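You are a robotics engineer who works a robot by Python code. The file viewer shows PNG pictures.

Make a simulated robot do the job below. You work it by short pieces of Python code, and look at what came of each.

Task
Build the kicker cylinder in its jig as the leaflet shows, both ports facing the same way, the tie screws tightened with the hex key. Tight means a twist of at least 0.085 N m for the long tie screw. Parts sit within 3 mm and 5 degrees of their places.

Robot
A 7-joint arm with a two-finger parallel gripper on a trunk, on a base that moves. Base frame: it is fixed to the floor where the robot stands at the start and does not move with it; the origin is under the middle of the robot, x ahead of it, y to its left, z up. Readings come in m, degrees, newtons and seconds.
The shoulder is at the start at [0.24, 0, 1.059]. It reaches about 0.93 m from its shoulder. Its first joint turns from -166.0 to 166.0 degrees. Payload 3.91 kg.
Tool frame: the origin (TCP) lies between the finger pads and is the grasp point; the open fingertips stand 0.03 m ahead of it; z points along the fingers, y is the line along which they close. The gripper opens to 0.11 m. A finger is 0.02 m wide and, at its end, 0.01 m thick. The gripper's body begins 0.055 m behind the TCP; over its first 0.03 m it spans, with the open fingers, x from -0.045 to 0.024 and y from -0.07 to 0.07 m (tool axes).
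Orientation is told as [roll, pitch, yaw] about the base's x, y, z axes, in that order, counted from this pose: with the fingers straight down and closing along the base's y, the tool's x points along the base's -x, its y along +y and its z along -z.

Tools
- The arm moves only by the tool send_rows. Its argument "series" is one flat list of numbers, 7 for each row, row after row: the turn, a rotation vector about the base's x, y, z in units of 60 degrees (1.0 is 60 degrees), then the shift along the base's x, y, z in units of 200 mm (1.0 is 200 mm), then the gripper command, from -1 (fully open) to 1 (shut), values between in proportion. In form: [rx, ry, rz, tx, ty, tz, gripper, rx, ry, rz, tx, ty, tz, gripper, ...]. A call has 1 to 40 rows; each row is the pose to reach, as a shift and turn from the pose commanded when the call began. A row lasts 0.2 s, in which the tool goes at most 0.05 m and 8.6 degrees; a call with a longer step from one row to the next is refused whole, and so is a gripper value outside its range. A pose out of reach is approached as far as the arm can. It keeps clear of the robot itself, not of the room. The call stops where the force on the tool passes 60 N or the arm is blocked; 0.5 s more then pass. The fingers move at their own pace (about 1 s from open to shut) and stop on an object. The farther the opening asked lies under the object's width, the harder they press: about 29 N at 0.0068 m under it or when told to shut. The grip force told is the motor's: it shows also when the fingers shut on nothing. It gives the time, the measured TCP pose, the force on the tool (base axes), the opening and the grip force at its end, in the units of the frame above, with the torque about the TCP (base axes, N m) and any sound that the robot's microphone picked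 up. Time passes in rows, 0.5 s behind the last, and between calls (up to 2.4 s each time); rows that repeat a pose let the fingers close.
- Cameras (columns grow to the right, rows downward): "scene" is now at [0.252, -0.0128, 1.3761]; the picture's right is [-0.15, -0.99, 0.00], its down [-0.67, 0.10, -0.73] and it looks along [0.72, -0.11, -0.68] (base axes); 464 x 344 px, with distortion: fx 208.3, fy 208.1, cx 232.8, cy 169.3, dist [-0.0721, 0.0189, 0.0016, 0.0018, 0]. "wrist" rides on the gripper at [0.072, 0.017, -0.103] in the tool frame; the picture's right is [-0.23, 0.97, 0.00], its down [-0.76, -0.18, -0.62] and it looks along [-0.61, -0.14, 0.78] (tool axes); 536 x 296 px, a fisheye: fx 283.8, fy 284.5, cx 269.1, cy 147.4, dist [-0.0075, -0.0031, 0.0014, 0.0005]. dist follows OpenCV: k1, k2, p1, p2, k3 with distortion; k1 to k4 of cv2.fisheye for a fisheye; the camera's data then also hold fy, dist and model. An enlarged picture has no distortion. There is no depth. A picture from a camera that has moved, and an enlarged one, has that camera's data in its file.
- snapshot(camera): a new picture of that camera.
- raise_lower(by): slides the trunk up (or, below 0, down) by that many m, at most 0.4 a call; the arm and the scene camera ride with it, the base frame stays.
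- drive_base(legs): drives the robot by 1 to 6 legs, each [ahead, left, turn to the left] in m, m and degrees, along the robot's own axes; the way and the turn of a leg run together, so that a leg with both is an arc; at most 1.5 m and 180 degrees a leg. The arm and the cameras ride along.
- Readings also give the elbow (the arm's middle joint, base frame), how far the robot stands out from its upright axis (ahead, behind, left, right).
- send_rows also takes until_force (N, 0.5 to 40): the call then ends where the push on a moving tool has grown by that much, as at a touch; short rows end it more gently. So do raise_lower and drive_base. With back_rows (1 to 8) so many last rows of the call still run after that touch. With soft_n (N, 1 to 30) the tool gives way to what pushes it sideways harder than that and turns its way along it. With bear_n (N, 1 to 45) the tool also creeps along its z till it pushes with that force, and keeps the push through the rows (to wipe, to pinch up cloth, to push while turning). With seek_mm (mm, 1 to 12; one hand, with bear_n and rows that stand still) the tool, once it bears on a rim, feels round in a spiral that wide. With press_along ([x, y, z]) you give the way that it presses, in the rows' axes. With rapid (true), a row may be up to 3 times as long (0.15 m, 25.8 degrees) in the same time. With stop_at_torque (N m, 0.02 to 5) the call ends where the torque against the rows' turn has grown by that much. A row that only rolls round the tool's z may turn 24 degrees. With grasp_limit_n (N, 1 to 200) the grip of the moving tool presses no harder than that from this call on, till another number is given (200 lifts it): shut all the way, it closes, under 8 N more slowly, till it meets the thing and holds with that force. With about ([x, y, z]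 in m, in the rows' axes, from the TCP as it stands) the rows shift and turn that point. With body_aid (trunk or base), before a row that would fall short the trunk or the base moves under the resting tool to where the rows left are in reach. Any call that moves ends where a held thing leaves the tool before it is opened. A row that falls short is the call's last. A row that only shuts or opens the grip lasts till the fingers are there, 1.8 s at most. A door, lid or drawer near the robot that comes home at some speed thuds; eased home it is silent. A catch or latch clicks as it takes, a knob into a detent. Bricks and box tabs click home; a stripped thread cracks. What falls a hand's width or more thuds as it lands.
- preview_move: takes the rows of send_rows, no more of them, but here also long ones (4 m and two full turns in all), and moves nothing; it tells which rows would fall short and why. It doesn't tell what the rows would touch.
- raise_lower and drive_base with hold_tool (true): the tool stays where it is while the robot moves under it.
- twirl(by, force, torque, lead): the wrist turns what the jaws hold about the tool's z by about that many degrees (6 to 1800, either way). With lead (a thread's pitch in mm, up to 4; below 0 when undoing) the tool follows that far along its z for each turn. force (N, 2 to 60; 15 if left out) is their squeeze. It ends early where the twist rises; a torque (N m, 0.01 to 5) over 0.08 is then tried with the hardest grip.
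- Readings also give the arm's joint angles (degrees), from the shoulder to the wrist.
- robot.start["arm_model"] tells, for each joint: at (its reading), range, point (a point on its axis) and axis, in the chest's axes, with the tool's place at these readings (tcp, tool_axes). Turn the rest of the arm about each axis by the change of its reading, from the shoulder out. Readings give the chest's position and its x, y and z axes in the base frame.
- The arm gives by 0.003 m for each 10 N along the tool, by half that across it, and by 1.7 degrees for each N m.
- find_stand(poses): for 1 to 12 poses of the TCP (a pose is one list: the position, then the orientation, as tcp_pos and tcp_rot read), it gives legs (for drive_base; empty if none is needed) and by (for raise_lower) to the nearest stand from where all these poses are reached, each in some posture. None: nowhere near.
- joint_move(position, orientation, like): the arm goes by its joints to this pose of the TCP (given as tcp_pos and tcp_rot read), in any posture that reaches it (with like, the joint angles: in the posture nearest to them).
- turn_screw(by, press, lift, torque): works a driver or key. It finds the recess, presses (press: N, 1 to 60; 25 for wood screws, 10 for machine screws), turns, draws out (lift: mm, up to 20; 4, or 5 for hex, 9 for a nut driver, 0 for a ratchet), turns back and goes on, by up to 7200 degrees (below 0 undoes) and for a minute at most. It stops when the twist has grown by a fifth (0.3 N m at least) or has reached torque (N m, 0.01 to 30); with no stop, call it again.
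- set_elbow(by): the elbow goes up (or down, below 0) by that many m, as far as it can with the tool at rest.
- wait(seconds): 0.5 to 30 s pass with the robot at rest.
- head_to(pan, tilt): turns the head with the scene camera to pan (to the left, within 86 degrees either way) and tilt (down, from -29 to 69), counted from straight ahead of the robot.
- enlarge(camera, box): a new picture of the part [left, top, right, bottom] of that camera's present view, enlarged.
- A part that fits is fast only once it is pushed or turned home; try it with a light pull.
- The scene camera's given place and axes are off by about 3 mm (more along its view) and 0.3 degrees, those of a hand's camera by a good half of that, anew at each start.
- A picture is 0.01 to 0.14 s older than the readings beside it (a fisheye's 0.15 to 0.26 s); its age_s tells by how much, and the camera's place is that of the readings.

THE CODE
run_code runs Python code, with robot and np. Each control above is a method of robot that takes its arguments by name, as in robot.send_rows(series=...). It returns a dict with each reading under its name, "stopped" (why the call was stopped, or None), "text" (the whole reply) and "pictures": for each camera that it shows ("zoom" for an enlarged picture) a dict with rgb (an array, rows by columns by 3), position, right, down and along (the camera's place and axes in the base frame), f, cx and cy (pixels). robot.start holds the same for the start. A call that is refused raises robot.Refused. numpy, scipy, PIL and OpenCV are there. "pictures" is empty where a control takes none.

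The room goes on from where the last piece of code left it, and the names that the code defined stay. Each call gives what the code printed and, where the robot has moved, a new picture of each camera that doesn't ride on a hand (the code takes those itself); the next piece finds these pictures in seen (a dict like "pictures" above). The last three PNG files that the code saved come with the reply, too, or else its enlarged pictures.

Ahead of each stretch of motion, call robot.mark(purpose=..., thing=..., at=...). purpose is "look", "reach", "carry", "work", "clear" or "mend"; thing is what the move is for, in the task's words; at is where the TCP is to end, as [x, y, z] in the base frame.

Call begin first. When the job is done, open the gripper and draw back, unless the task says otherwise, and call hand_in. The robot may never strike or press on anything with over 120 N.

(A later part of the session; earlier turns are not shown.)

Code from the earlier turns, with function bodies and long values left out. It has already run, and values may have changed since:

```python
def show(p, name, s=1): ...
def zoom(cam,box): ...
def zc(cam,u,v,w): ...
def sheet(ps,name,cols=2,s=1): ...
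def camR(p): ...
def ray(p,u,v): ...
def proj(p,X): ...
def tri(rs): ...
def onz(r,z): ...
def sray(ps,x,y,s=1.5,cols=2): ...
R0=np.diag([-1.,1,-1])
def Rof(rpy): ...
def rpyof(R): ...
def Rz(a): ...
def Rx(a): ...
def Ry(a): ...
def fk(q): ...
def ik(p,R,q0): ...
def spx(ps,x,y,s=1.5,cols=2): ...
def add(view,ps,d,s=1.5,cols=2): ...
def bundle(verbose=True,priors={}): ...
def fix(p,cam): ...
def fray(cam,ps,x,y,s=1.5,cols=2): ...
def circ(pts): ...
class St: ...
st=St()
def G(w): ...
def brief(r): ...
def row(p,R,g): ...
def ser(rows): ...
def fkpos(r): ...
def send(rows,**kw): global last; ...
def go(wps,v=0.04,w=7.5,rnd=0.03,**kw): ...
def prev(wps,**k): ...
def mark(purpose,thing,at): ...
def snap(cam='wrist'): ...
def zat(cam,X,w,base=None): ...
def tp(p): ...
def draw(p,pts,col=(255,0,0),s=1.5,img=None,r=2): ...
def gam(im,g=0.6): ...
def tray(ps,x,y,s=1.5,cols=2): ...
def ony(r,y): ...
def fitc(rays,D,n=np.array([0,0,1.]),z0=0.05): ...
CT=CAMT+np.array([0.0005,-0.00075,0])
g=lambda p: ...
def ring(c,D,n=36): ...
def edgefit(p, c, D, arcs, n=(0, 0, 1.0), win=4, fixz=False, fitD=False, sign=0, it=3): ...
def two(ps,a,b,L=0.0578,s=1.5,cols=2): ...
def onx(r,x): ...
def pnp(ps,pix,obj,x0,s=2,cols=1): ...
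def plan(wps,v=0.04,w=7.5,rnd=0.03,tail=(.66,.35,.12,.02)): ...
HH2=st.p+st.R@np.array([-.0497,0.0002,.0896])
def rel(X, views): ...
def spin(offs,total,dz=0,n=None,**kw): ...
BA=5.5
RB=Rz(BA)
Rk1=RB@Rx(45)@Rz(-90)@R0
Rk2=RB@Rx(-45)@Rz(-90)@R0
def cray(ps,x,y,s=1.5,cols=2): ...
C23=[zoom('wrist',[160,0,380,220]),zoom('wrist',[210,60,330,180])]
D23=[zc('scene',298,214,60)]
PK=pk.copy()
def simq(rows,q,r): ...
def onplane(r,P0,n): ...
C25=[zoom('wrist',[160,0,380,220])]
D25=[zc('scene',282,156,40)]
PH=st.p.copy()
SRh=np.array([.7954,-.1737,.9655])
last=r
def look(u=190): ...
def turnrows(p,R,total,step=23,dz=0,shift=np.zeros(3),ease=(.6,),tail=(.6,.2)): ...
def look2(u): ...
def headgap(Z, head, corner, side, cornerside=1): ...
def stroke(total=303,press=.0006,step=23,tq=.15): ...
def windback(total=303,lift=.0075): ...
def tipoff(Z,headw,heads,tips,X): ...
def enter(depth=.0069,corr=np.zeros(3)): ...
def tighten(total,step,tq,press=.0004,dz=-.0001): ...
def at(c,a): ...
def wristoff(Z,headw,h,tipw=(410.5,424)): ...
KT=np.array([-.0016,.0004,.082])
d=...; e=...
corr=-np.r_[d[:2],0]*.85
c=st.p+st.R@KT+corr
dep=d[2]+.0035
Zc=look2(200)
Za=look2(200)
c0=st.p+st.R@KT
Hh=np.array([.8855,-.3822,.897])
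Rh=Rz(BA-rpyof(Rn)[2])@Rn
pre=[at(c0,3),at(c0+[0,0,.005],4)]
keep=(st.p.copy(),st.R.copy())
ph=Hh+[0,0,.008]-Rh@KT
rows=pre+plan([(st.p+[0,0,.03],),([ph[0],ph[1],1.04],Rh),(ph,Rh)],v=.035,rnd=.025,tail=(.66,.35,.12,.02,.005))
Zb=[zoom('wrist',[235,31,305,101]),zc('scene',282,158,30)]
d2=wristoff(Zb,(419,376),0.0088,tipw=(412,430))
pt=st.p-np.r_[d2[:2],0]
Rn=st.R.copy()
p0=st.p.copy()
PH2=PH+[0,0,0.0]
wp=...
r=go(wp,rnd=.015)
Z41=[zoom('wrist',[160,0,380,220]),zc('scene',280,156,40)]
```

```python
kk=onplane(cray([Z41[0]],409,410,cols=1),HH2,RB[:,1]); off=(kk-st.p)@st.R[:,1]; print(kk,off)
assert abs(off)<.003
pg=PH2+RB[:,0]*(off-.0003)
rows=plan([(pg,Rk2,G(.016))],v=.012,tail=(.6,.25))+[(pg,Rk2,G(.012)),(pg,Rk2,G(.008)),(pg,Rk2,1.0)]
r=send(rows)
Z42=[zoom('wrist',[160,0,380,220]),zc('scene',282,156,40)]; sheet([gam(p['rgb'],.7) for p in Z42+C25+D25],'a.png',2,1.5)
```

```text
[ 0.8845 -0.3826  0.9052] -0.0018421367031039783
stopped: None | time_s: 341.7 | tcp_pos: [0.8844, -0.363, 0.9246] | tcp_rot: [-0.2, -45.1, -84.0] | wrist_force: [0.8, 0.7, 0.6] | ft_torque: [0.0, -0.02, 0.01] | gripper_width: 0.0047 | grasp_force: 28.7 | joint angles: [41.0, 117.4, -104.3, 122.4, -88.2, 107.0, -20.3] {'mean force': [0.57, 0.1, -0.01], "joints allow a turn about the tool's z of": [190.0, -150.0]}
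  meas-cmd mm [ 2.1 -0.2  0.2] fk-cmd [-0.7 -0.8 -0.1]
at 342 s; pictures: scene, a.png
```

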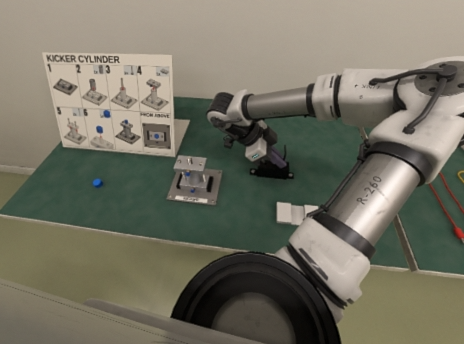

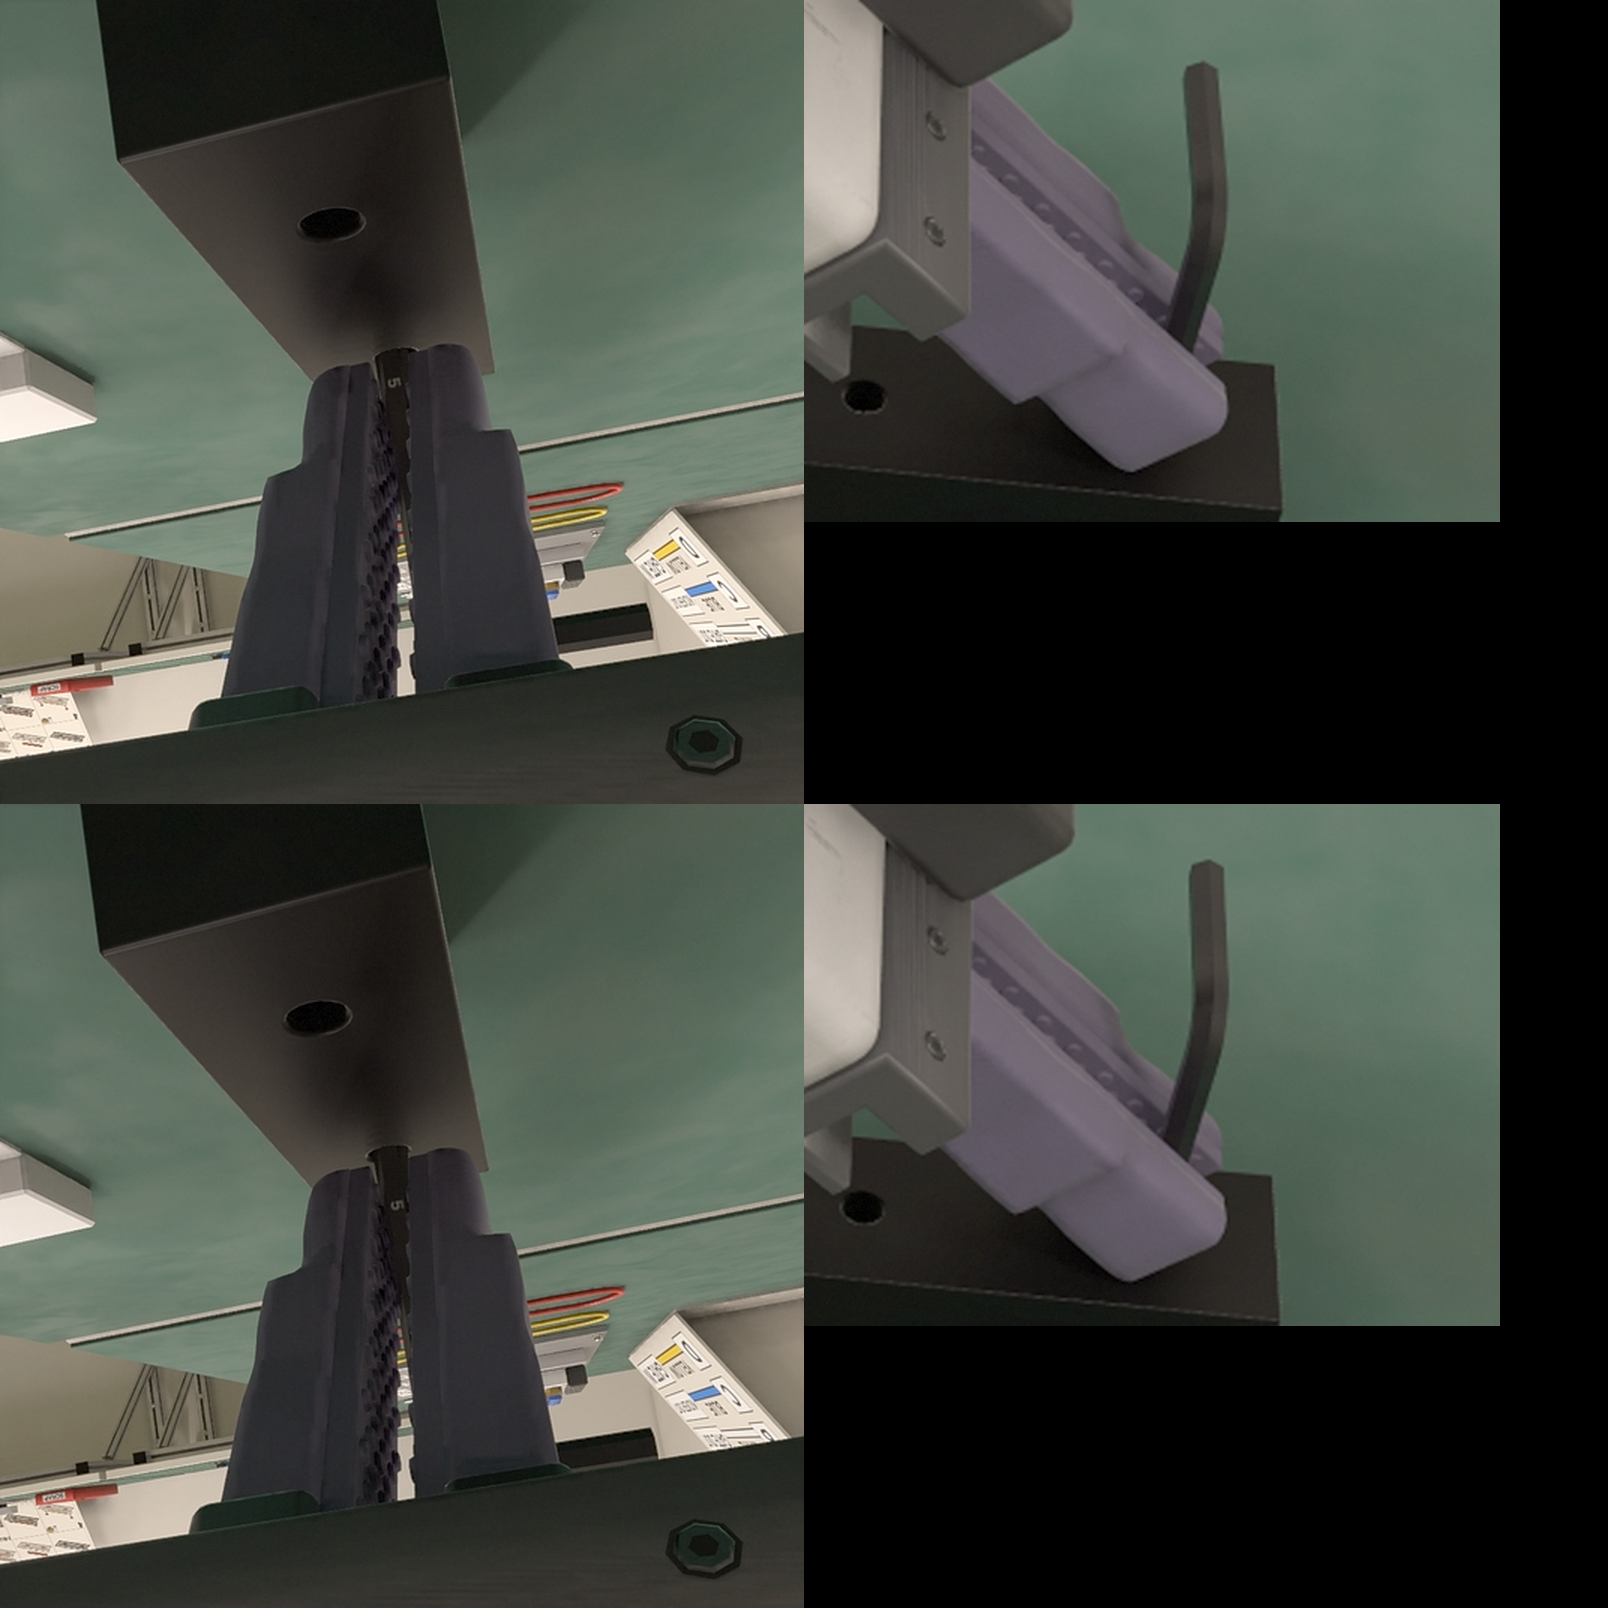

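```python
p0=st.p.copy(); pk=PK+RB@[-.001,-.0015,0]
wp=[(p0+[0,0,.088],Rk2),((pk+p0)/2+[0,0,.125],RB@Rz(-90)@R0),(pk+[0,0,.07],Rk1),(pk+[0,0,.010],Rk1)]
prev(wp,v=.035)
print([np.round(e,2) for q,e in simq(plan(wp,v=.035),last['joint angles'],last)][::3])
mark('carry','hex key',pk)
r=go(wp,v=.035); print(r['elbow'])
assert not r['stopped'] and r['gripper_width']>.004
r=send([(pk+[0,0,d],Rk1,1.0) for d in(.007,.004,.002,.001,0,-.0007)],until_force=3)
Z43=[zoom('wrist',[160,0,380,220]),zc('scene',298,214,60)]; sheet([gam(p['rgb'],.8) for p in Z43+[C23[0]]+D23],'a.png',2,1.5)
```

```text
21 every row is in reach
[array([ 0.74, -0.53,  1.22]), array([ 0.7 , -0.54,  1.26]), array([ 0.64, -0.62,  1.23]), array([ 0.57, -0.67,  1.17]), array([ 0.5 , -0.7 ,  1.07]), array([ 0.44, -0.69,  0.97]), array([ 0.42, -0.68,  0.93])]
stopped: None | time_s: 346.1 | tcp_pos: [0.7457, -0.4628, 0.8931] | tcp_rot: [0.5, 44.7, -84.4] | wrist_force: [0.1, -0.2, 0.5] | ft_torque: [0.0, -0.01, -0.02] | gripper_width: 0.0047 | grasp_force: 29.1 | joint angles: [106.1, 66.6, -80.9, 127.0, -60.4, 96.7, -67.5] {"joints allow a turn about the tool's z of": [180.0, -110.0]}
  meas-cmd mm [ 0.1 -0.6  0.4] fk-cmd [-1.4 -0.6 -0.8]
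[0.4231, -0.6735, 0.9182]
stopped: stopped in row 6: the force on the tool changed by as much as was asked; the commanded pose now lies on the row's line, as far along as the tool got | time_s: 348.3 | tcp_pos: [0.7468, -0.4623, 0.8836] | tcp_rot: [0.5, 44.7, -84.4] | wrist_force: [0.3, 0.1, 0.4] | ft_torque: [0.06, 0.0, 0.0] | gripper_width: 0.0047 | grasp_force: 29.2 | joint angles: [106.5, 65.8, -82.1, 126.9, -61.7, 96.7, -68.3] {"joints allow a turn about the tool's z of": [200.0, -110.0], 'stopped in row 6': "the force on the tool changed by as much as was asked; the commanded pose now lies on the row's line, as far along as the tool got"}
  (command re-read from the measured pose)
at 348 s; pictures: scene, a.png
```

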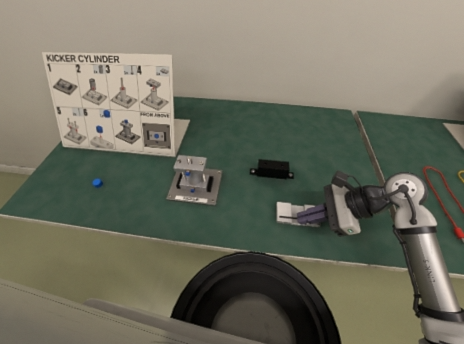

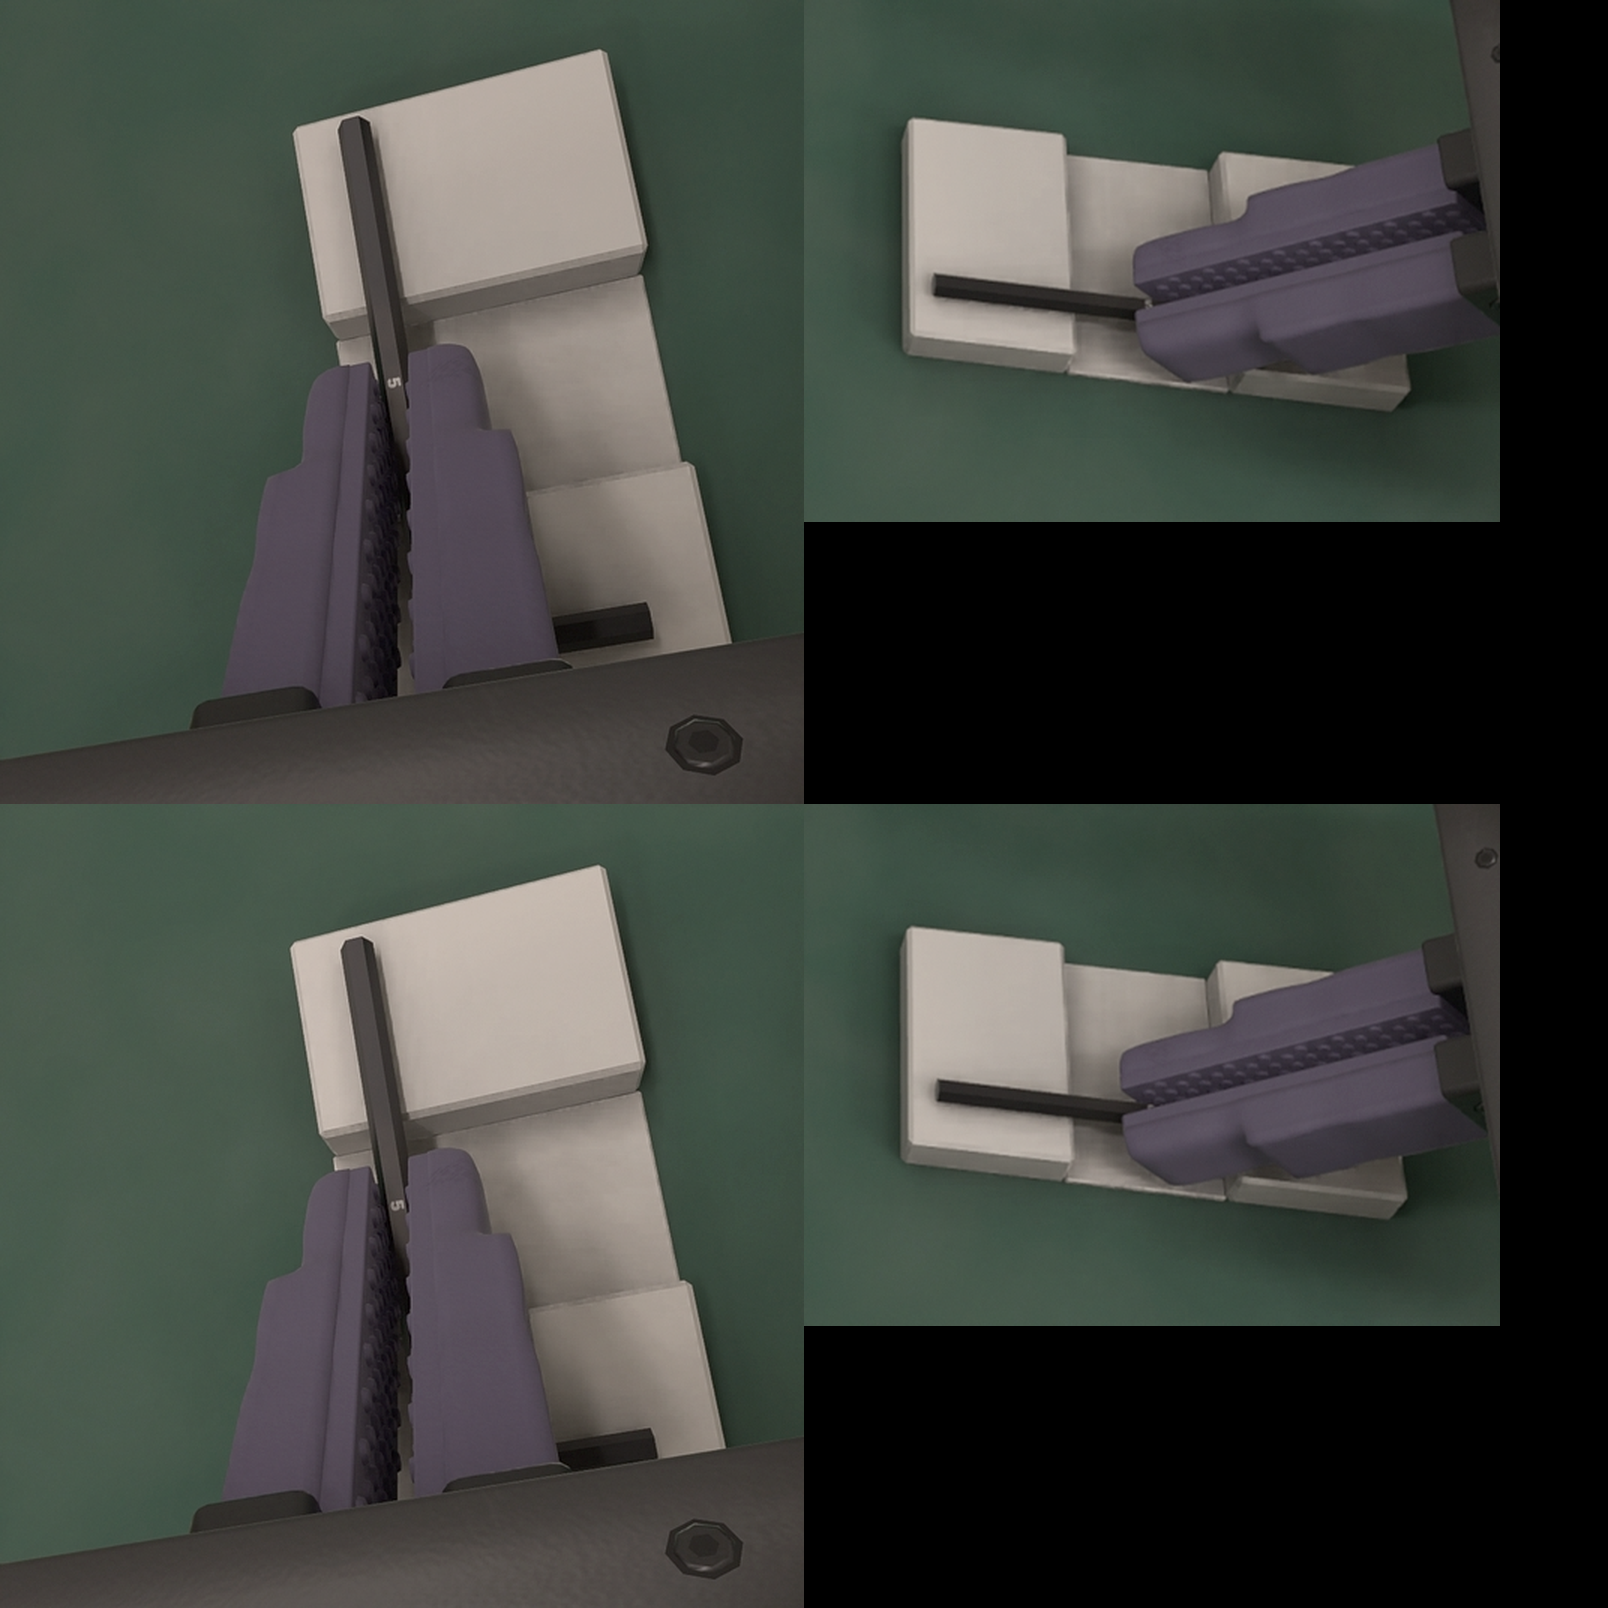

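```python
st.p=np.array([pk[0],pk[1],.8832]); p0=st.p.copy()
mark('clear','hex key',p0+[0,0,.07])
send([(p0,Rk1,G(.012)),(p0,Rk1,G(.02))])
bump=np.array([.7296,.1452,.867]); RU=Rof([0,0,-40])
wp=[(p0+[0,0,.08],Rk1),([.72,-.24,1.05],Rof([0,0,-70]),G(.035)),([.72,-.05,1.05],Rof([0,0,-50]),G(.045)),([bump[0],bump[1],.98],RU),([bump[0],bump[1],.92],RU)]
prev(wp)
E=np.array([e for q,e in simq(plan(wp),last['joint angles'],last)]); print(np.round(E[::2],2))
assert all(e[2]>1.0 for e in E if e[0]>.55)
mark('reach','blue bumper',bump+[0,0,.017])
r=send(plan(wp,rnd=.04,tail=(.66,.35,.12,.02,.005))); print(r['elbow'])
W44=snap(); Z44=[zat('wrist',bump,90,W44),zc('scene',298,214,60)]; sheet([gam(p['rgb'],.8) for p in Z44],'a.png',2,1.5)
```

```text
stopped: None | time_s: 349.4 | tcp_pos: [0.7468, -0.4622, 0.8835] | tcp_rot: [0.5, 44.7, -84.4] | wrist_force: [0.0, -0.5, 0.4] | ft_torque: [0.01, 0.01, -0.01] | gripper_width: 0.0199 | grasp_force: 0.1 | joint angles: [106.6, 65.8, -82.1, 126.9, -61.6, 96.7, -68.3] {'mean force': [-0.19, -0.01, -0.11], "joints allow a turn about the tool's z of": [200.0, -110.0]}
  meas-cmd mm [1.2 0.  0.3] fk-cmd [-1.8 -0.7 -0.4]
24 every row is in reach
[[ 0.43 -0.67  0.92]
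 [ 0.44 -0.69  0.95]
 [ 0.49 -0.7   1.02]
 [ 0.57 -0.69  1.12]
 [ 0.65 -0.62  1.22]
 [ 0.7  -0.54  1.26]
 [ 0.74 -0.46  1.28]
 [ 0.76 -0.38  1.28]
 [ 0.77 -0.31  1.26]
 [ 0.77 -0.23  1.23]
 [ 0.78 -0.21  1.2 ]
 [ 0.78 -0.21  1.2 ]]
stopped: None | time_s: 354.7 | tcp_pos: [0.7295, 0.1453, 0.9194] | tcp_rot: [0.4, -0.3, -40.0] | wrist_force: [0.2, -0.8, 0.2] | ft_torque: [-0.02, -0.03, 0.01] | gripper_width: 0.0458 | grasp_force: 0.0 | joint angles: [-16.1, 102.8, -92.4, 91.9, -77.9, 87.3, -32.1] {"joints allow a turn about the tool's z of": [210.0, -140.0]}
  meas-cmd mm [-0.1  0.1 -0.6] fk-cmd [ 1.  -0.   0.4]
[0.8075, -0.209, 1.1318]
at 355 s; pictures: scene, a.png
```

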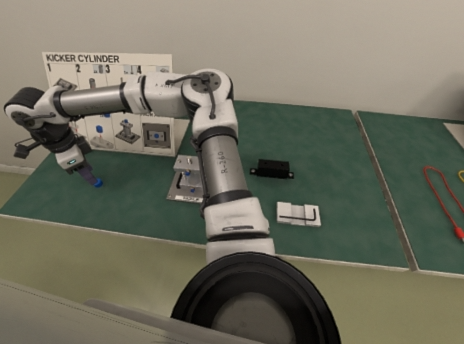

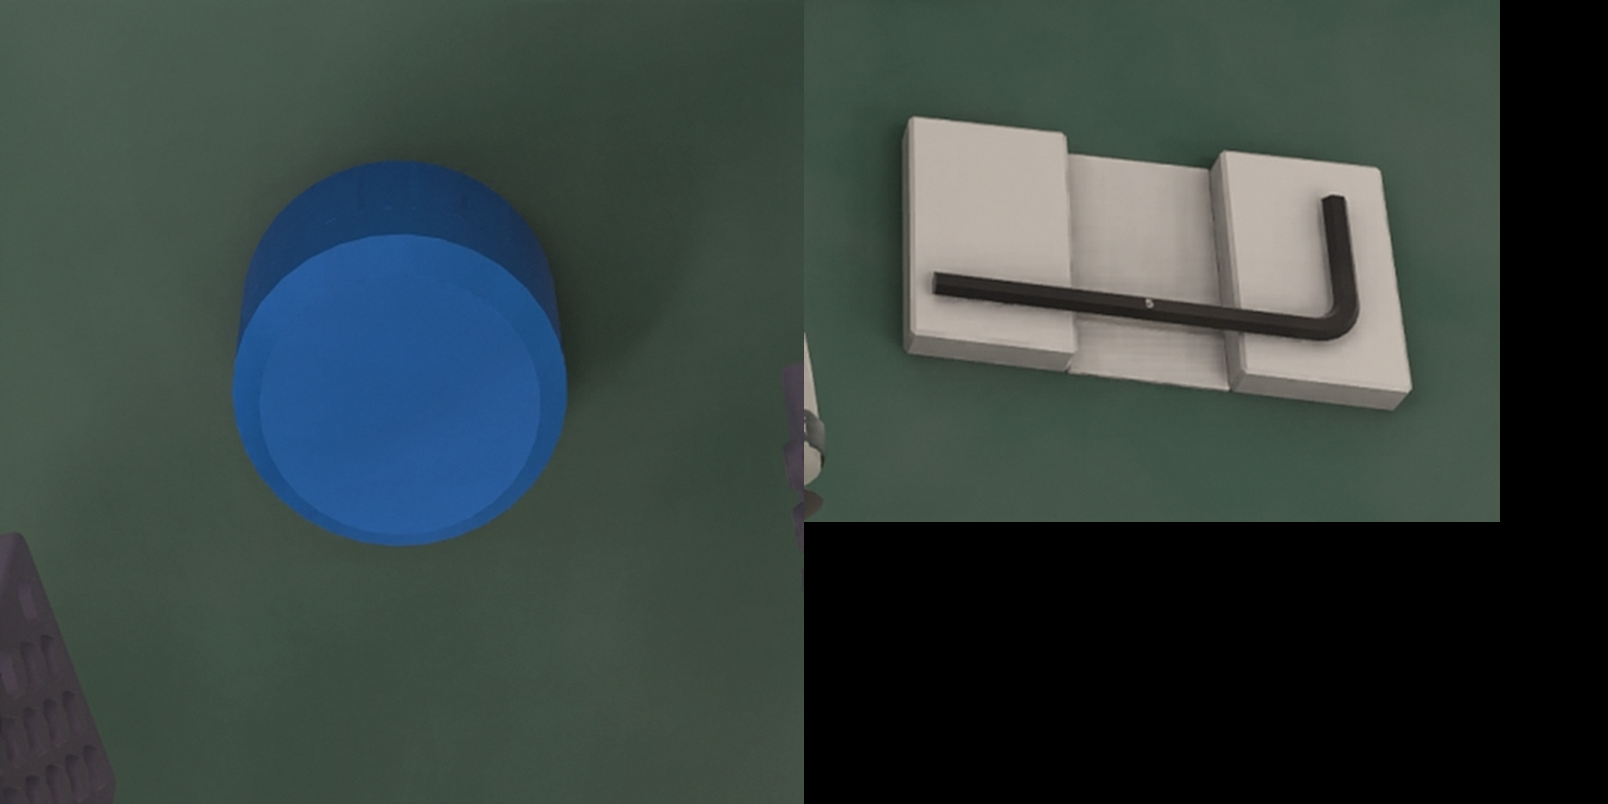

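```python
c,_=fitc([tray([Z44[0]],*a,cols=1) for a in[(232,390),(400,233),(568,390),(400,546)]],.024); print(c,_)
print('foot',circ([onz(tray([Z44[0]],*a,cols=1),.068) for a in[(400,160),(285,215),(515,215),(247,280),(553,285)]]))
assert np.linalg.norm(c[:2])<.004 and .05<c[2]<.06
pg=st.p+st.R@np.r_[c[:2],0]; pg[2]=.8842
rows=plan([(pg,RU,G(0.036))],v=0.015,tail=(.6,.25))+[(pg,RU,G(.030)),(pg,RU,G(.025)),(pg,RU,1.0)]
r=send(rows); print(r['elbow'])
Z45=[zoom('wrist',[210,50,330,170])]; sheet([gam(p['rgb'],.8) for p in Z45],'a.png',1,1.5)
```

```text
[ 0.0009 -0.0016  0.0541] [ 0. -0.  0. -0.]
foot (array([ 0.001 , -0.0016]), np.float64(0.023518083133399783))
stopped: None | time_s: 357.0 | tcp_pos: [0.7278, 0.1441, 0.8846] | tcp_rot: [0.4, -0.3, -39.9] | wrist_force: [-0.4, 0.8, -0.4] | ft_torque: [-0.04, 0.0, 0.0] | gripper_width: 0.023 | grasp_force: 28.7 | joint angles: [-16.2, 100.3, -95.0, 93.1, -80.4, 84.6, -31.2] {'mean force': [-0.22, 0.05, 0.0], "joints allow a turn about the tool's z of": [210.0, -140.0]}
  meas-cmd mm [-0.1 -0.5  0.4] fk-cmd [-0.  -0.5  0.6]
[0.8087, -0.2083, 1.1168]
at 357 s; pictures: scene, a.png
```

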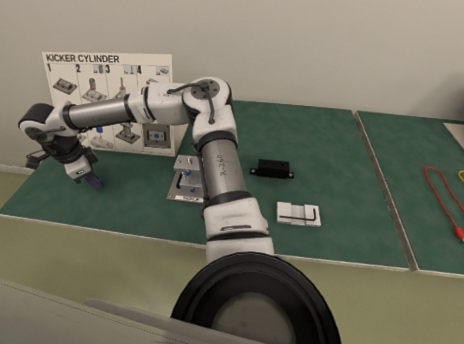

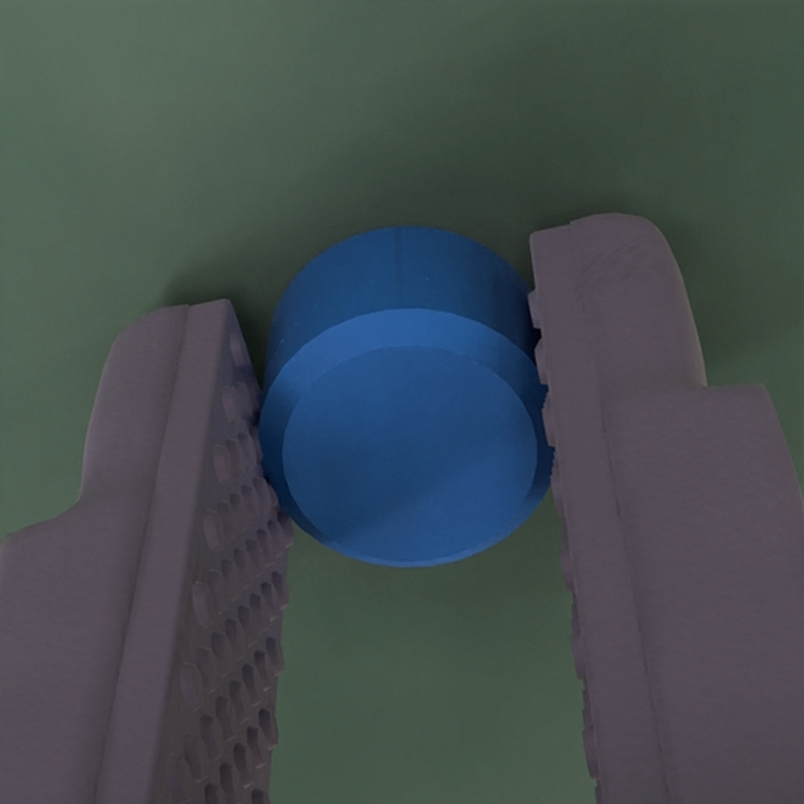

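```python
p0=st.p.copy(); J=np.array([.7925,-.1452])
wp=[(p0+[0,0,.07],),([.775,-.05,1.06],),([J[0],J[1],1.06],),([J[0],J[1],1.033],)]
mark('carry','blue bumper',[*J,.998])
r=send(plan(wp,tail=(.66,.35,.12,.02,.005)))
Z46=[zoom('wrist',[210,35,330,155]),zc('scene',190,156,40),zoom('wrist',[170,0,370,200])]; sheet([gam(p['rgb'],.8) for p in Z46],'a.png',2,1.5)
```

```text
stopped: None | time_s: 360.3 | tcp_pos: [0.7934, -0.1457, 1.0316] | tcp_rot: [0.4, -0.3, -39.9] | wrist_force: [-0.1, 0.6, 0.4] | ft_torque: [0.01, -0.02, 0.01] | gripper_width: 0.023 | grasp_force: 29.1 | joint angles: [33.0, 105.2, -68.1, 121.9, -65.8, 99.6, -45.7] {"joints allow a turn about the tool's z of": [220.0, -130.0]}
  meas-cmd mm [ 0.9 -0.5 -1.4] fk-cmd [ 1.1 -0.6  0.4]
at 360 s; pictures: scene, a.png
```

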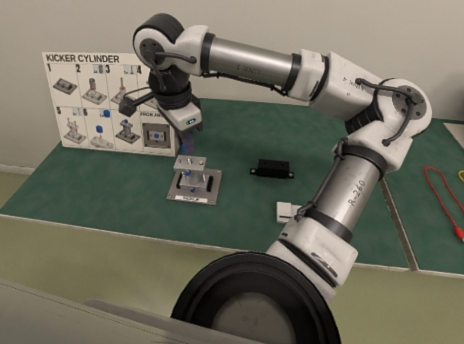

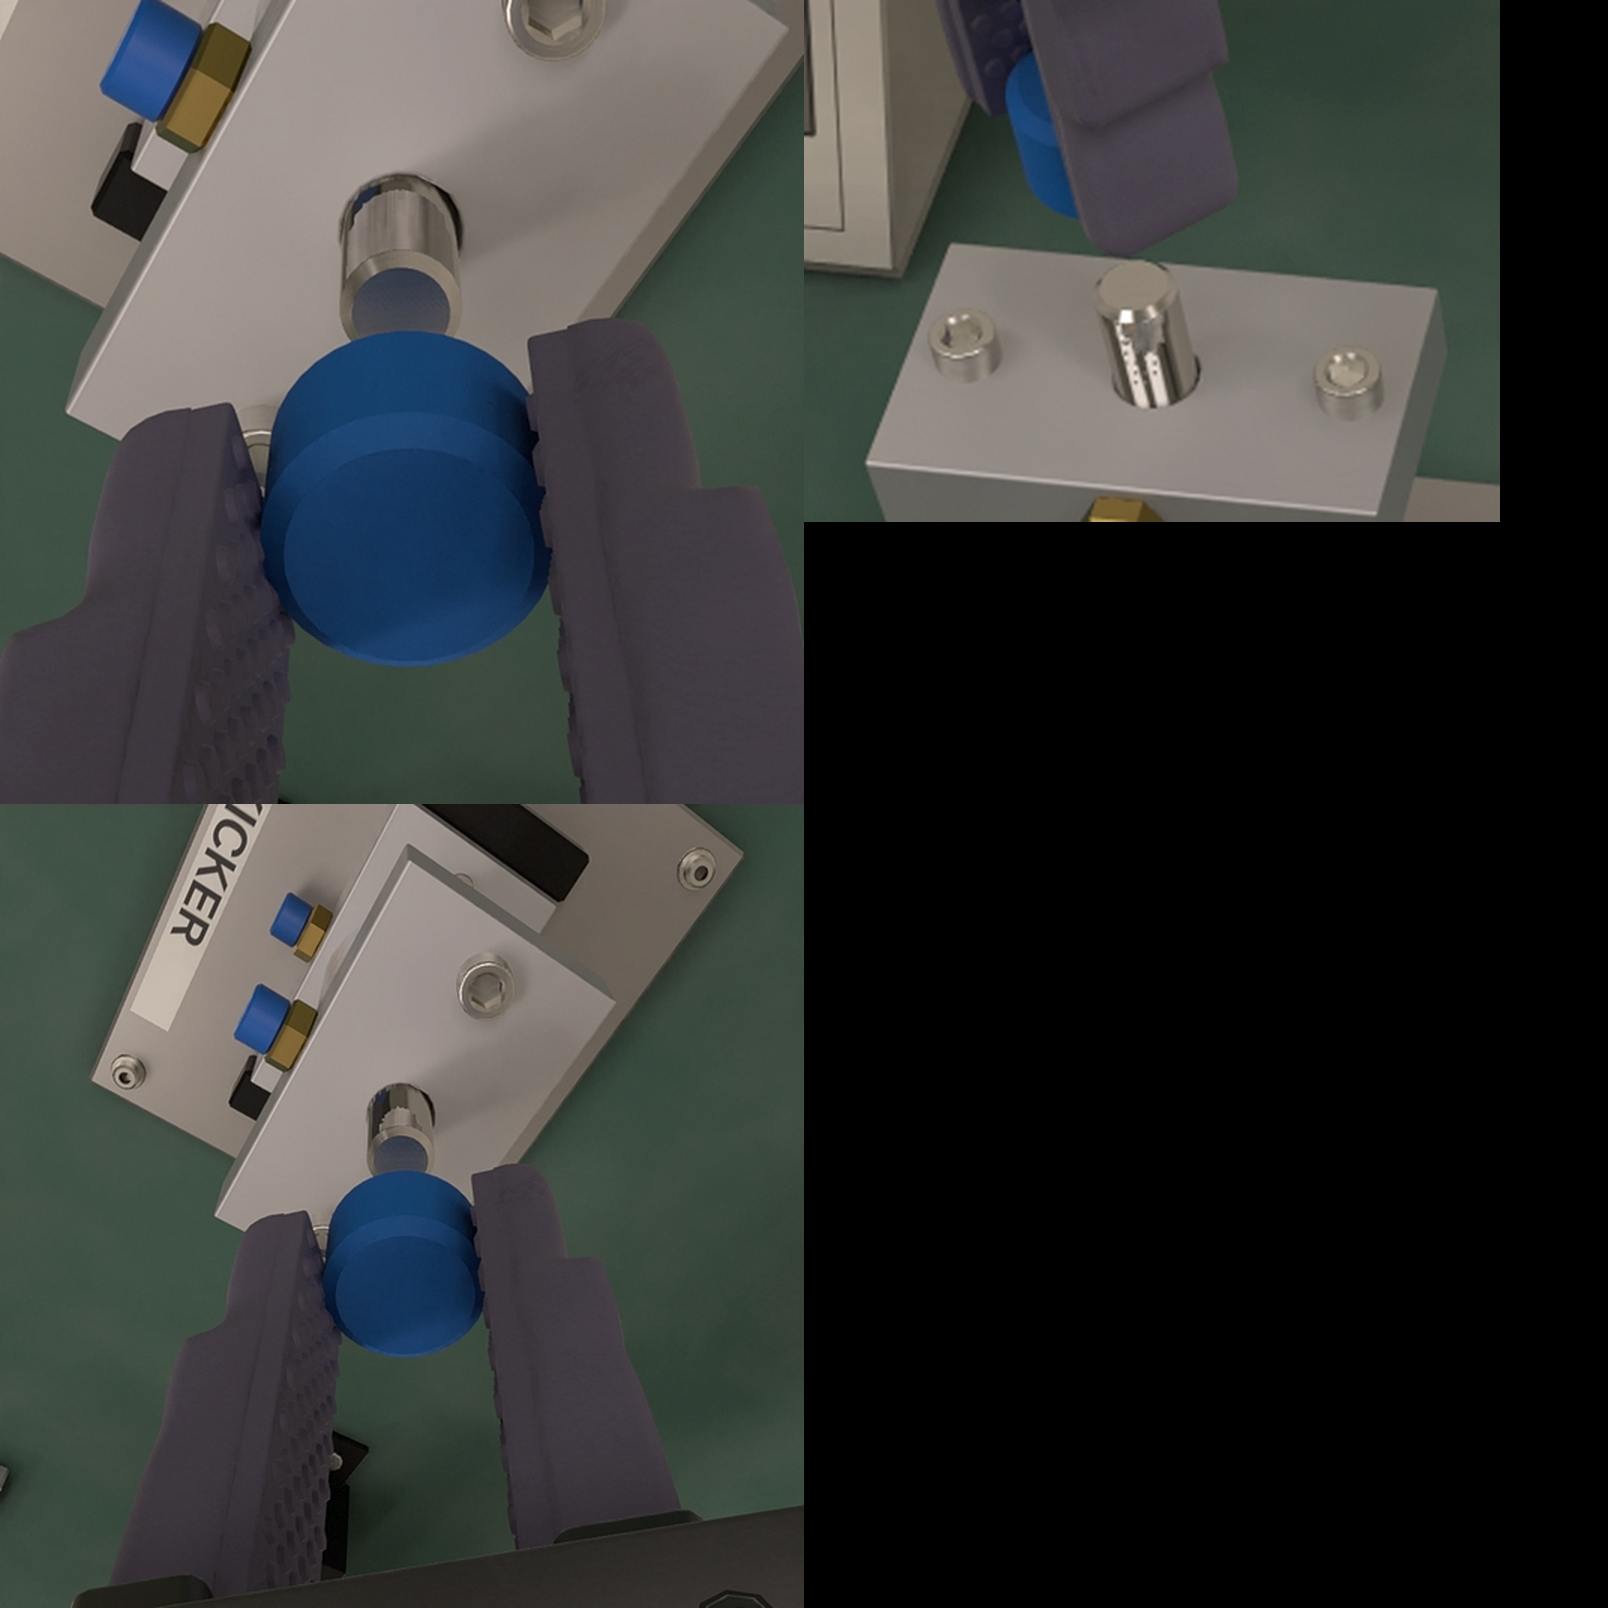

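```python
Zw=[Z46[0]]; Zf=[Z46[2]]
m,_=two(Zf,(214,1215-804),(615,1001-804),L=np.hypot(.0755,.0435),cols=1); m2,_=two(Zf,(214,1215-804),(408,862-804),L=.0755,cols=1); print(m,m2)
zr=(m[2]+m2[2])/2-.0203
cr=circ([onz(tray(Zw,*a,cols=1),zr) for a in[(352,313),(400,267),(449,313)]]); print(zr,cr)
print(circ([onz(tray(Zw,*a,cols=1),zr+.0012) for a in[(340,308),(400,250),(461,308)]]))
cb,_=fitc([tray(Zw,*a,cols=1) for a in[(261,540),(408,411),(408,666),(300,627),(520,623),(300,452),(515,450)]],.024,z0=.02); print(cb,_)
print(circ([onz(tray(Zw,*a,cols=1),.0170) for a in[(284,555),(409,448),(535,555),(409,661)]]))
print(circ([onz(tray(Zw,*a,cols=1),.0329) for a in[(404,330),(310,365),(498,365),(275,420)]]))
```

```text
[ 0.0003 -0.      0.0784] [ 0.015  -0.0157  0.0792]
0.05850184284405412 (array([ 0.0002, -0.0001]), np.float64(0.009450854157198369))
(array([ 0.0002, -0.0001]), np.float64(0.011854362473581148))
[-0.0019  0.      0.0192] [-0.08  0.05 -0.01  0.06  0.01  0.02 -0.04]
(array([-0.0018,  0.0001]), np.float64(0.019984080065073948))
(array([-0.001 , -0.0002]), np.float64(0.022894843673012602))
at 360 s; pictures: none, as the robot has not moved
```

```python
pt=st.p+st.R@np.array([.00185,-.0001,0]); ZB0=pt[2]-.0255
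mark('carry','blue bumper',pt-[0,0,.036])
r=send([(pt-[0,0,d],RU,1.0) for d in [.005,.010,.015,.020,.023,.025,.027,.029,.031,.033,.035,.037,.039,.041]],until_force=6)
print('depth on rod mm',1000*(1.0316-.0255-r['tcp_pos'][2]))
Z47=[zoom('wrist',[210,35,330,155]),zc('scene',190,159,40),zoom('wrist',[150,0,390,240])]; sheet([gam(p['rgb'],.8) for p in Z47],'a.png',2,1.5)
```

```text
stopped: stopped in row 11: the force on the tool changed by as much as was asked; the commanded pose now lies on the row's line, as far along as the tool got | time_s: 363.0 | tcp_pos: [0.7928, -0.144, 1.0035] | tcp_rot: [0.4, -0.3, -39.9] | wrist_force: [-0.1, 0.0, -0.8] | ft_torque: [0.01, 0.03, 0.02] | gripper_width: 0.023 | grasp_force: 29.2 | joint angles: [33.0, 103.3, -71.5, 124.3, -68.9, 97.2, -44.8] {"joints allow a turn about the tool's z of": [220.0, -130.0], 'stopped in row 11': "the force on the tool changed by as much as was asked; the commanded pose now lies on the row's line, as far along as the tool got"}
  (command re-read from the measured pose)
depth on rod mm 2.5999999999999357
at 363 s; pictures: scene, a.png
```

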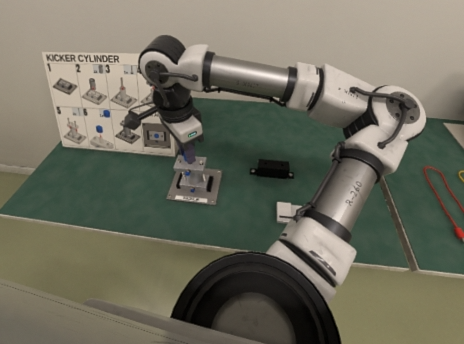

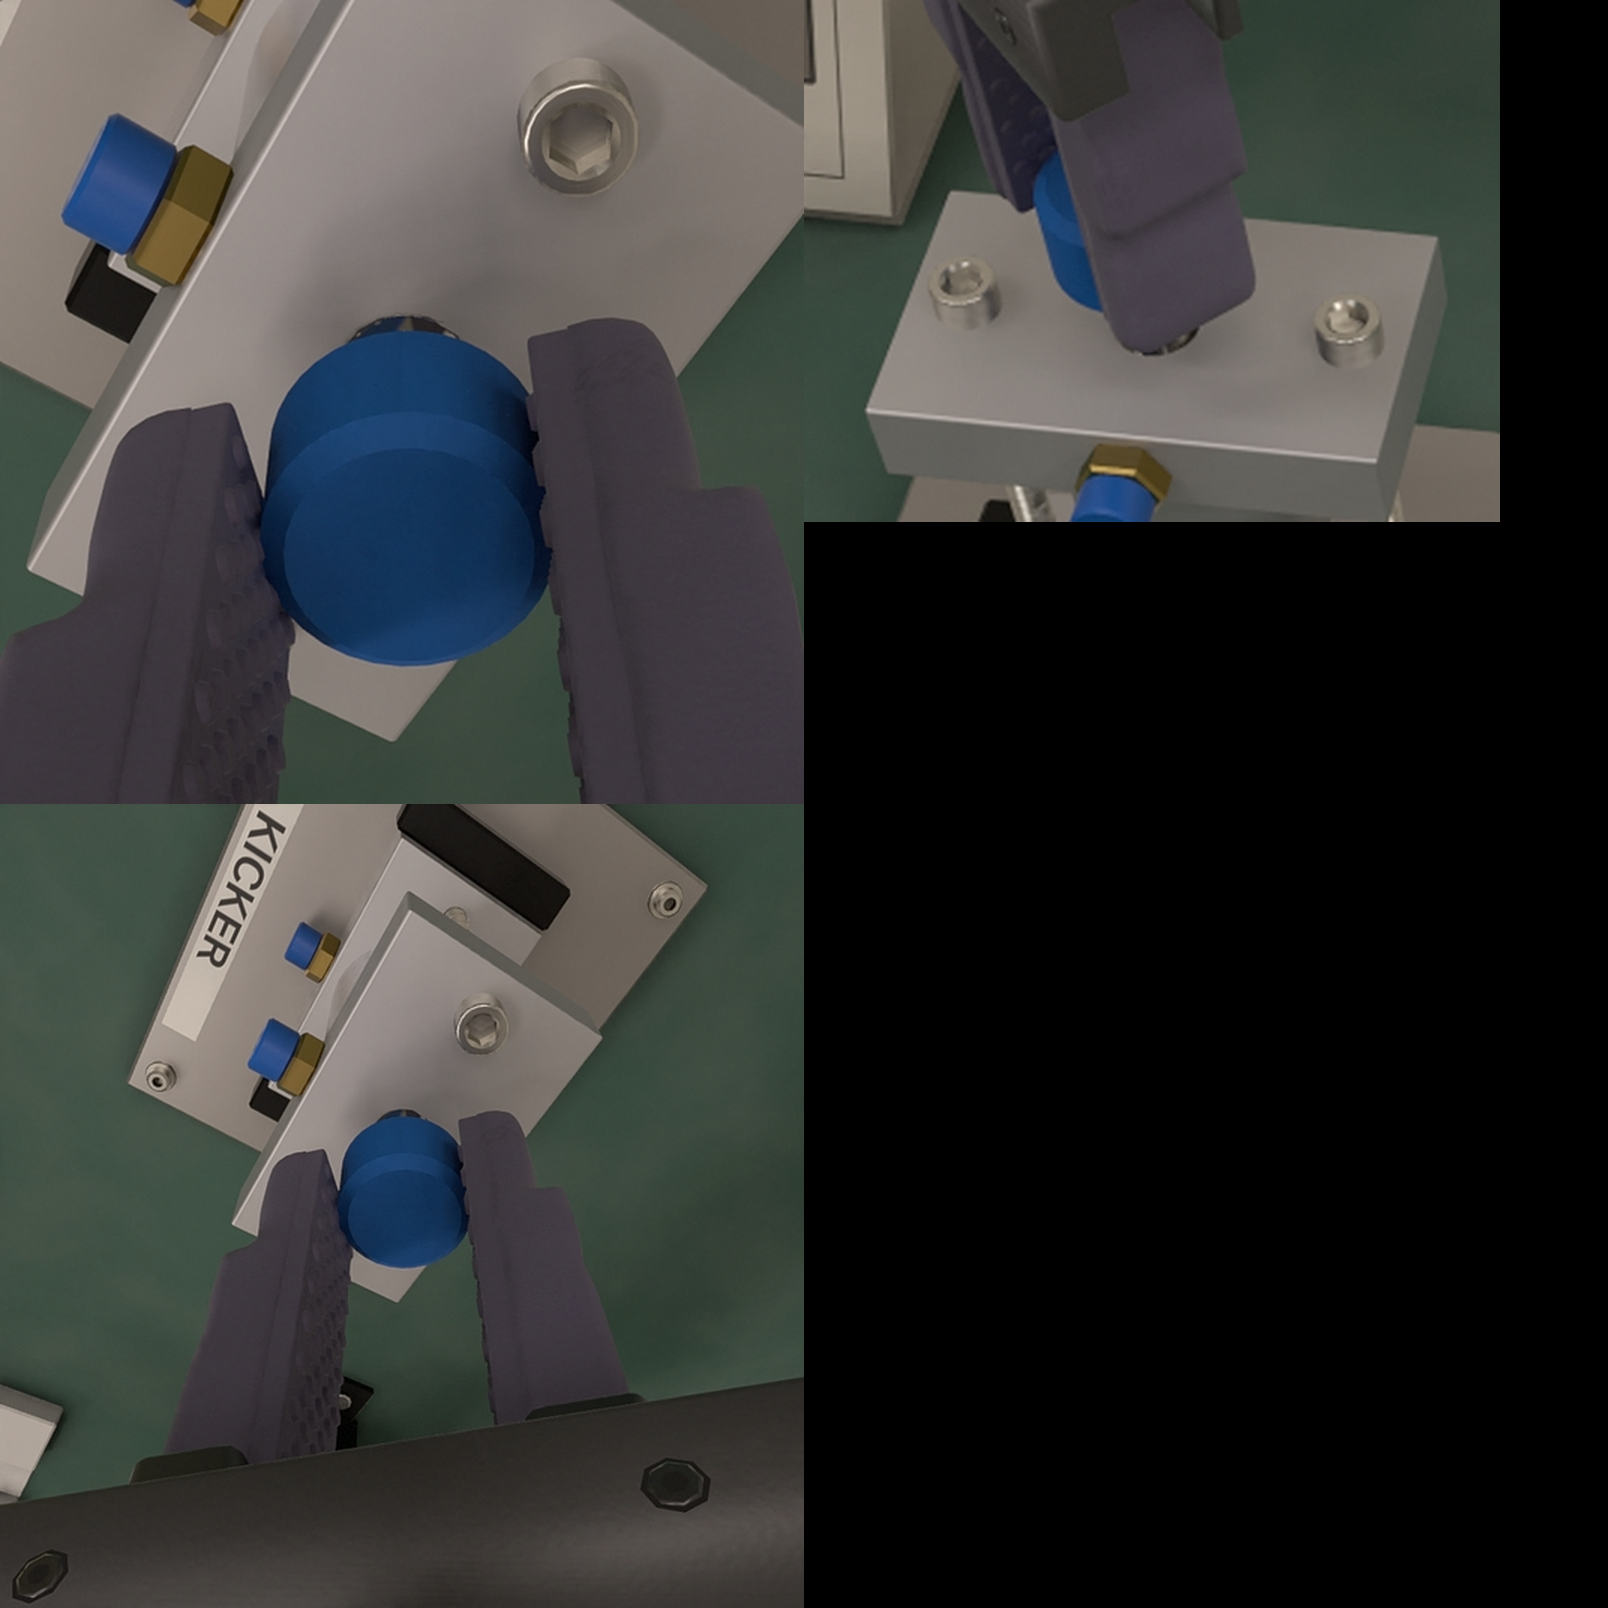

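```python
Zf=[Z47[2]]
def cappose(Zf,pix):
    rs=[tray(Zf,*a,cols=1) for a in pix]; P4=np.array([onz(r_,.05) for r_ in rs])
    dg=(np.linalg.norm(P4[0]-P4[2])+np.linalg.norm(P4[1]-P4[3]))/2; z=CT[2]+(.05-CT[2])*np.hypot(.0755,.0435)/dg
    return np.mean([onz(r_,z) for r_ in rs],axis=0)
m=cappose(Zf,[(232,1223-804),(410,910-804),(602,1037-804),(398,1302-804)]); print(m)
assert np.linalg.norm(m[:2]-[-.0018,0])<.0013
st.p=np.array([pt[0],pt[1],1.0045]); p0=st.p.copy()
mark('work','blue bumper',p0-[0,0,.008])
r=send([(p0-[0,0,d],RU,1.0) for d in np.arange(.001,.0181,.001)],until_force=25)
print('depth on rod mm',1000*(1.0316-.0255-r['tcp_pos'][2]))
Z48=[zoom('wrist',[210,35,330,155]),zc('scene',190,159,40),zoom('wrist',[150,0,390,240])]; sheet([gam(p['rgb'],.8) for p in Z48],'a.png',2,1.5)
```

```text
[-0.0021 -0.0002  0.0493]
stopped: None | time_s: 367.0 | tcp_pos: [0.7924, -0.1439, 0.9961] | tcp_rot: [0.8, -0.6, -39.9] | wrist_force: [0.7, -0.9, 23.3] | ft_torque: [-0.05, -0.04, 0.03] | gripper_width: 0.0233 | grasp_force: 29.2 | joint angles: [33.1, 102.8, -72.4, 125.0, -70.2, 96.5, -44.6] {"joints allow a turn about the tool's z of": [220.0, -130.0], 'heard': 'snap'}
  meas-cmd mm [1.4 0.2 9.6] fk-cmd [ 0.9 -1.3  8.7]
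depth on rod mm 10.000000000000009
at 367 s; pictures: scene, a.png
```

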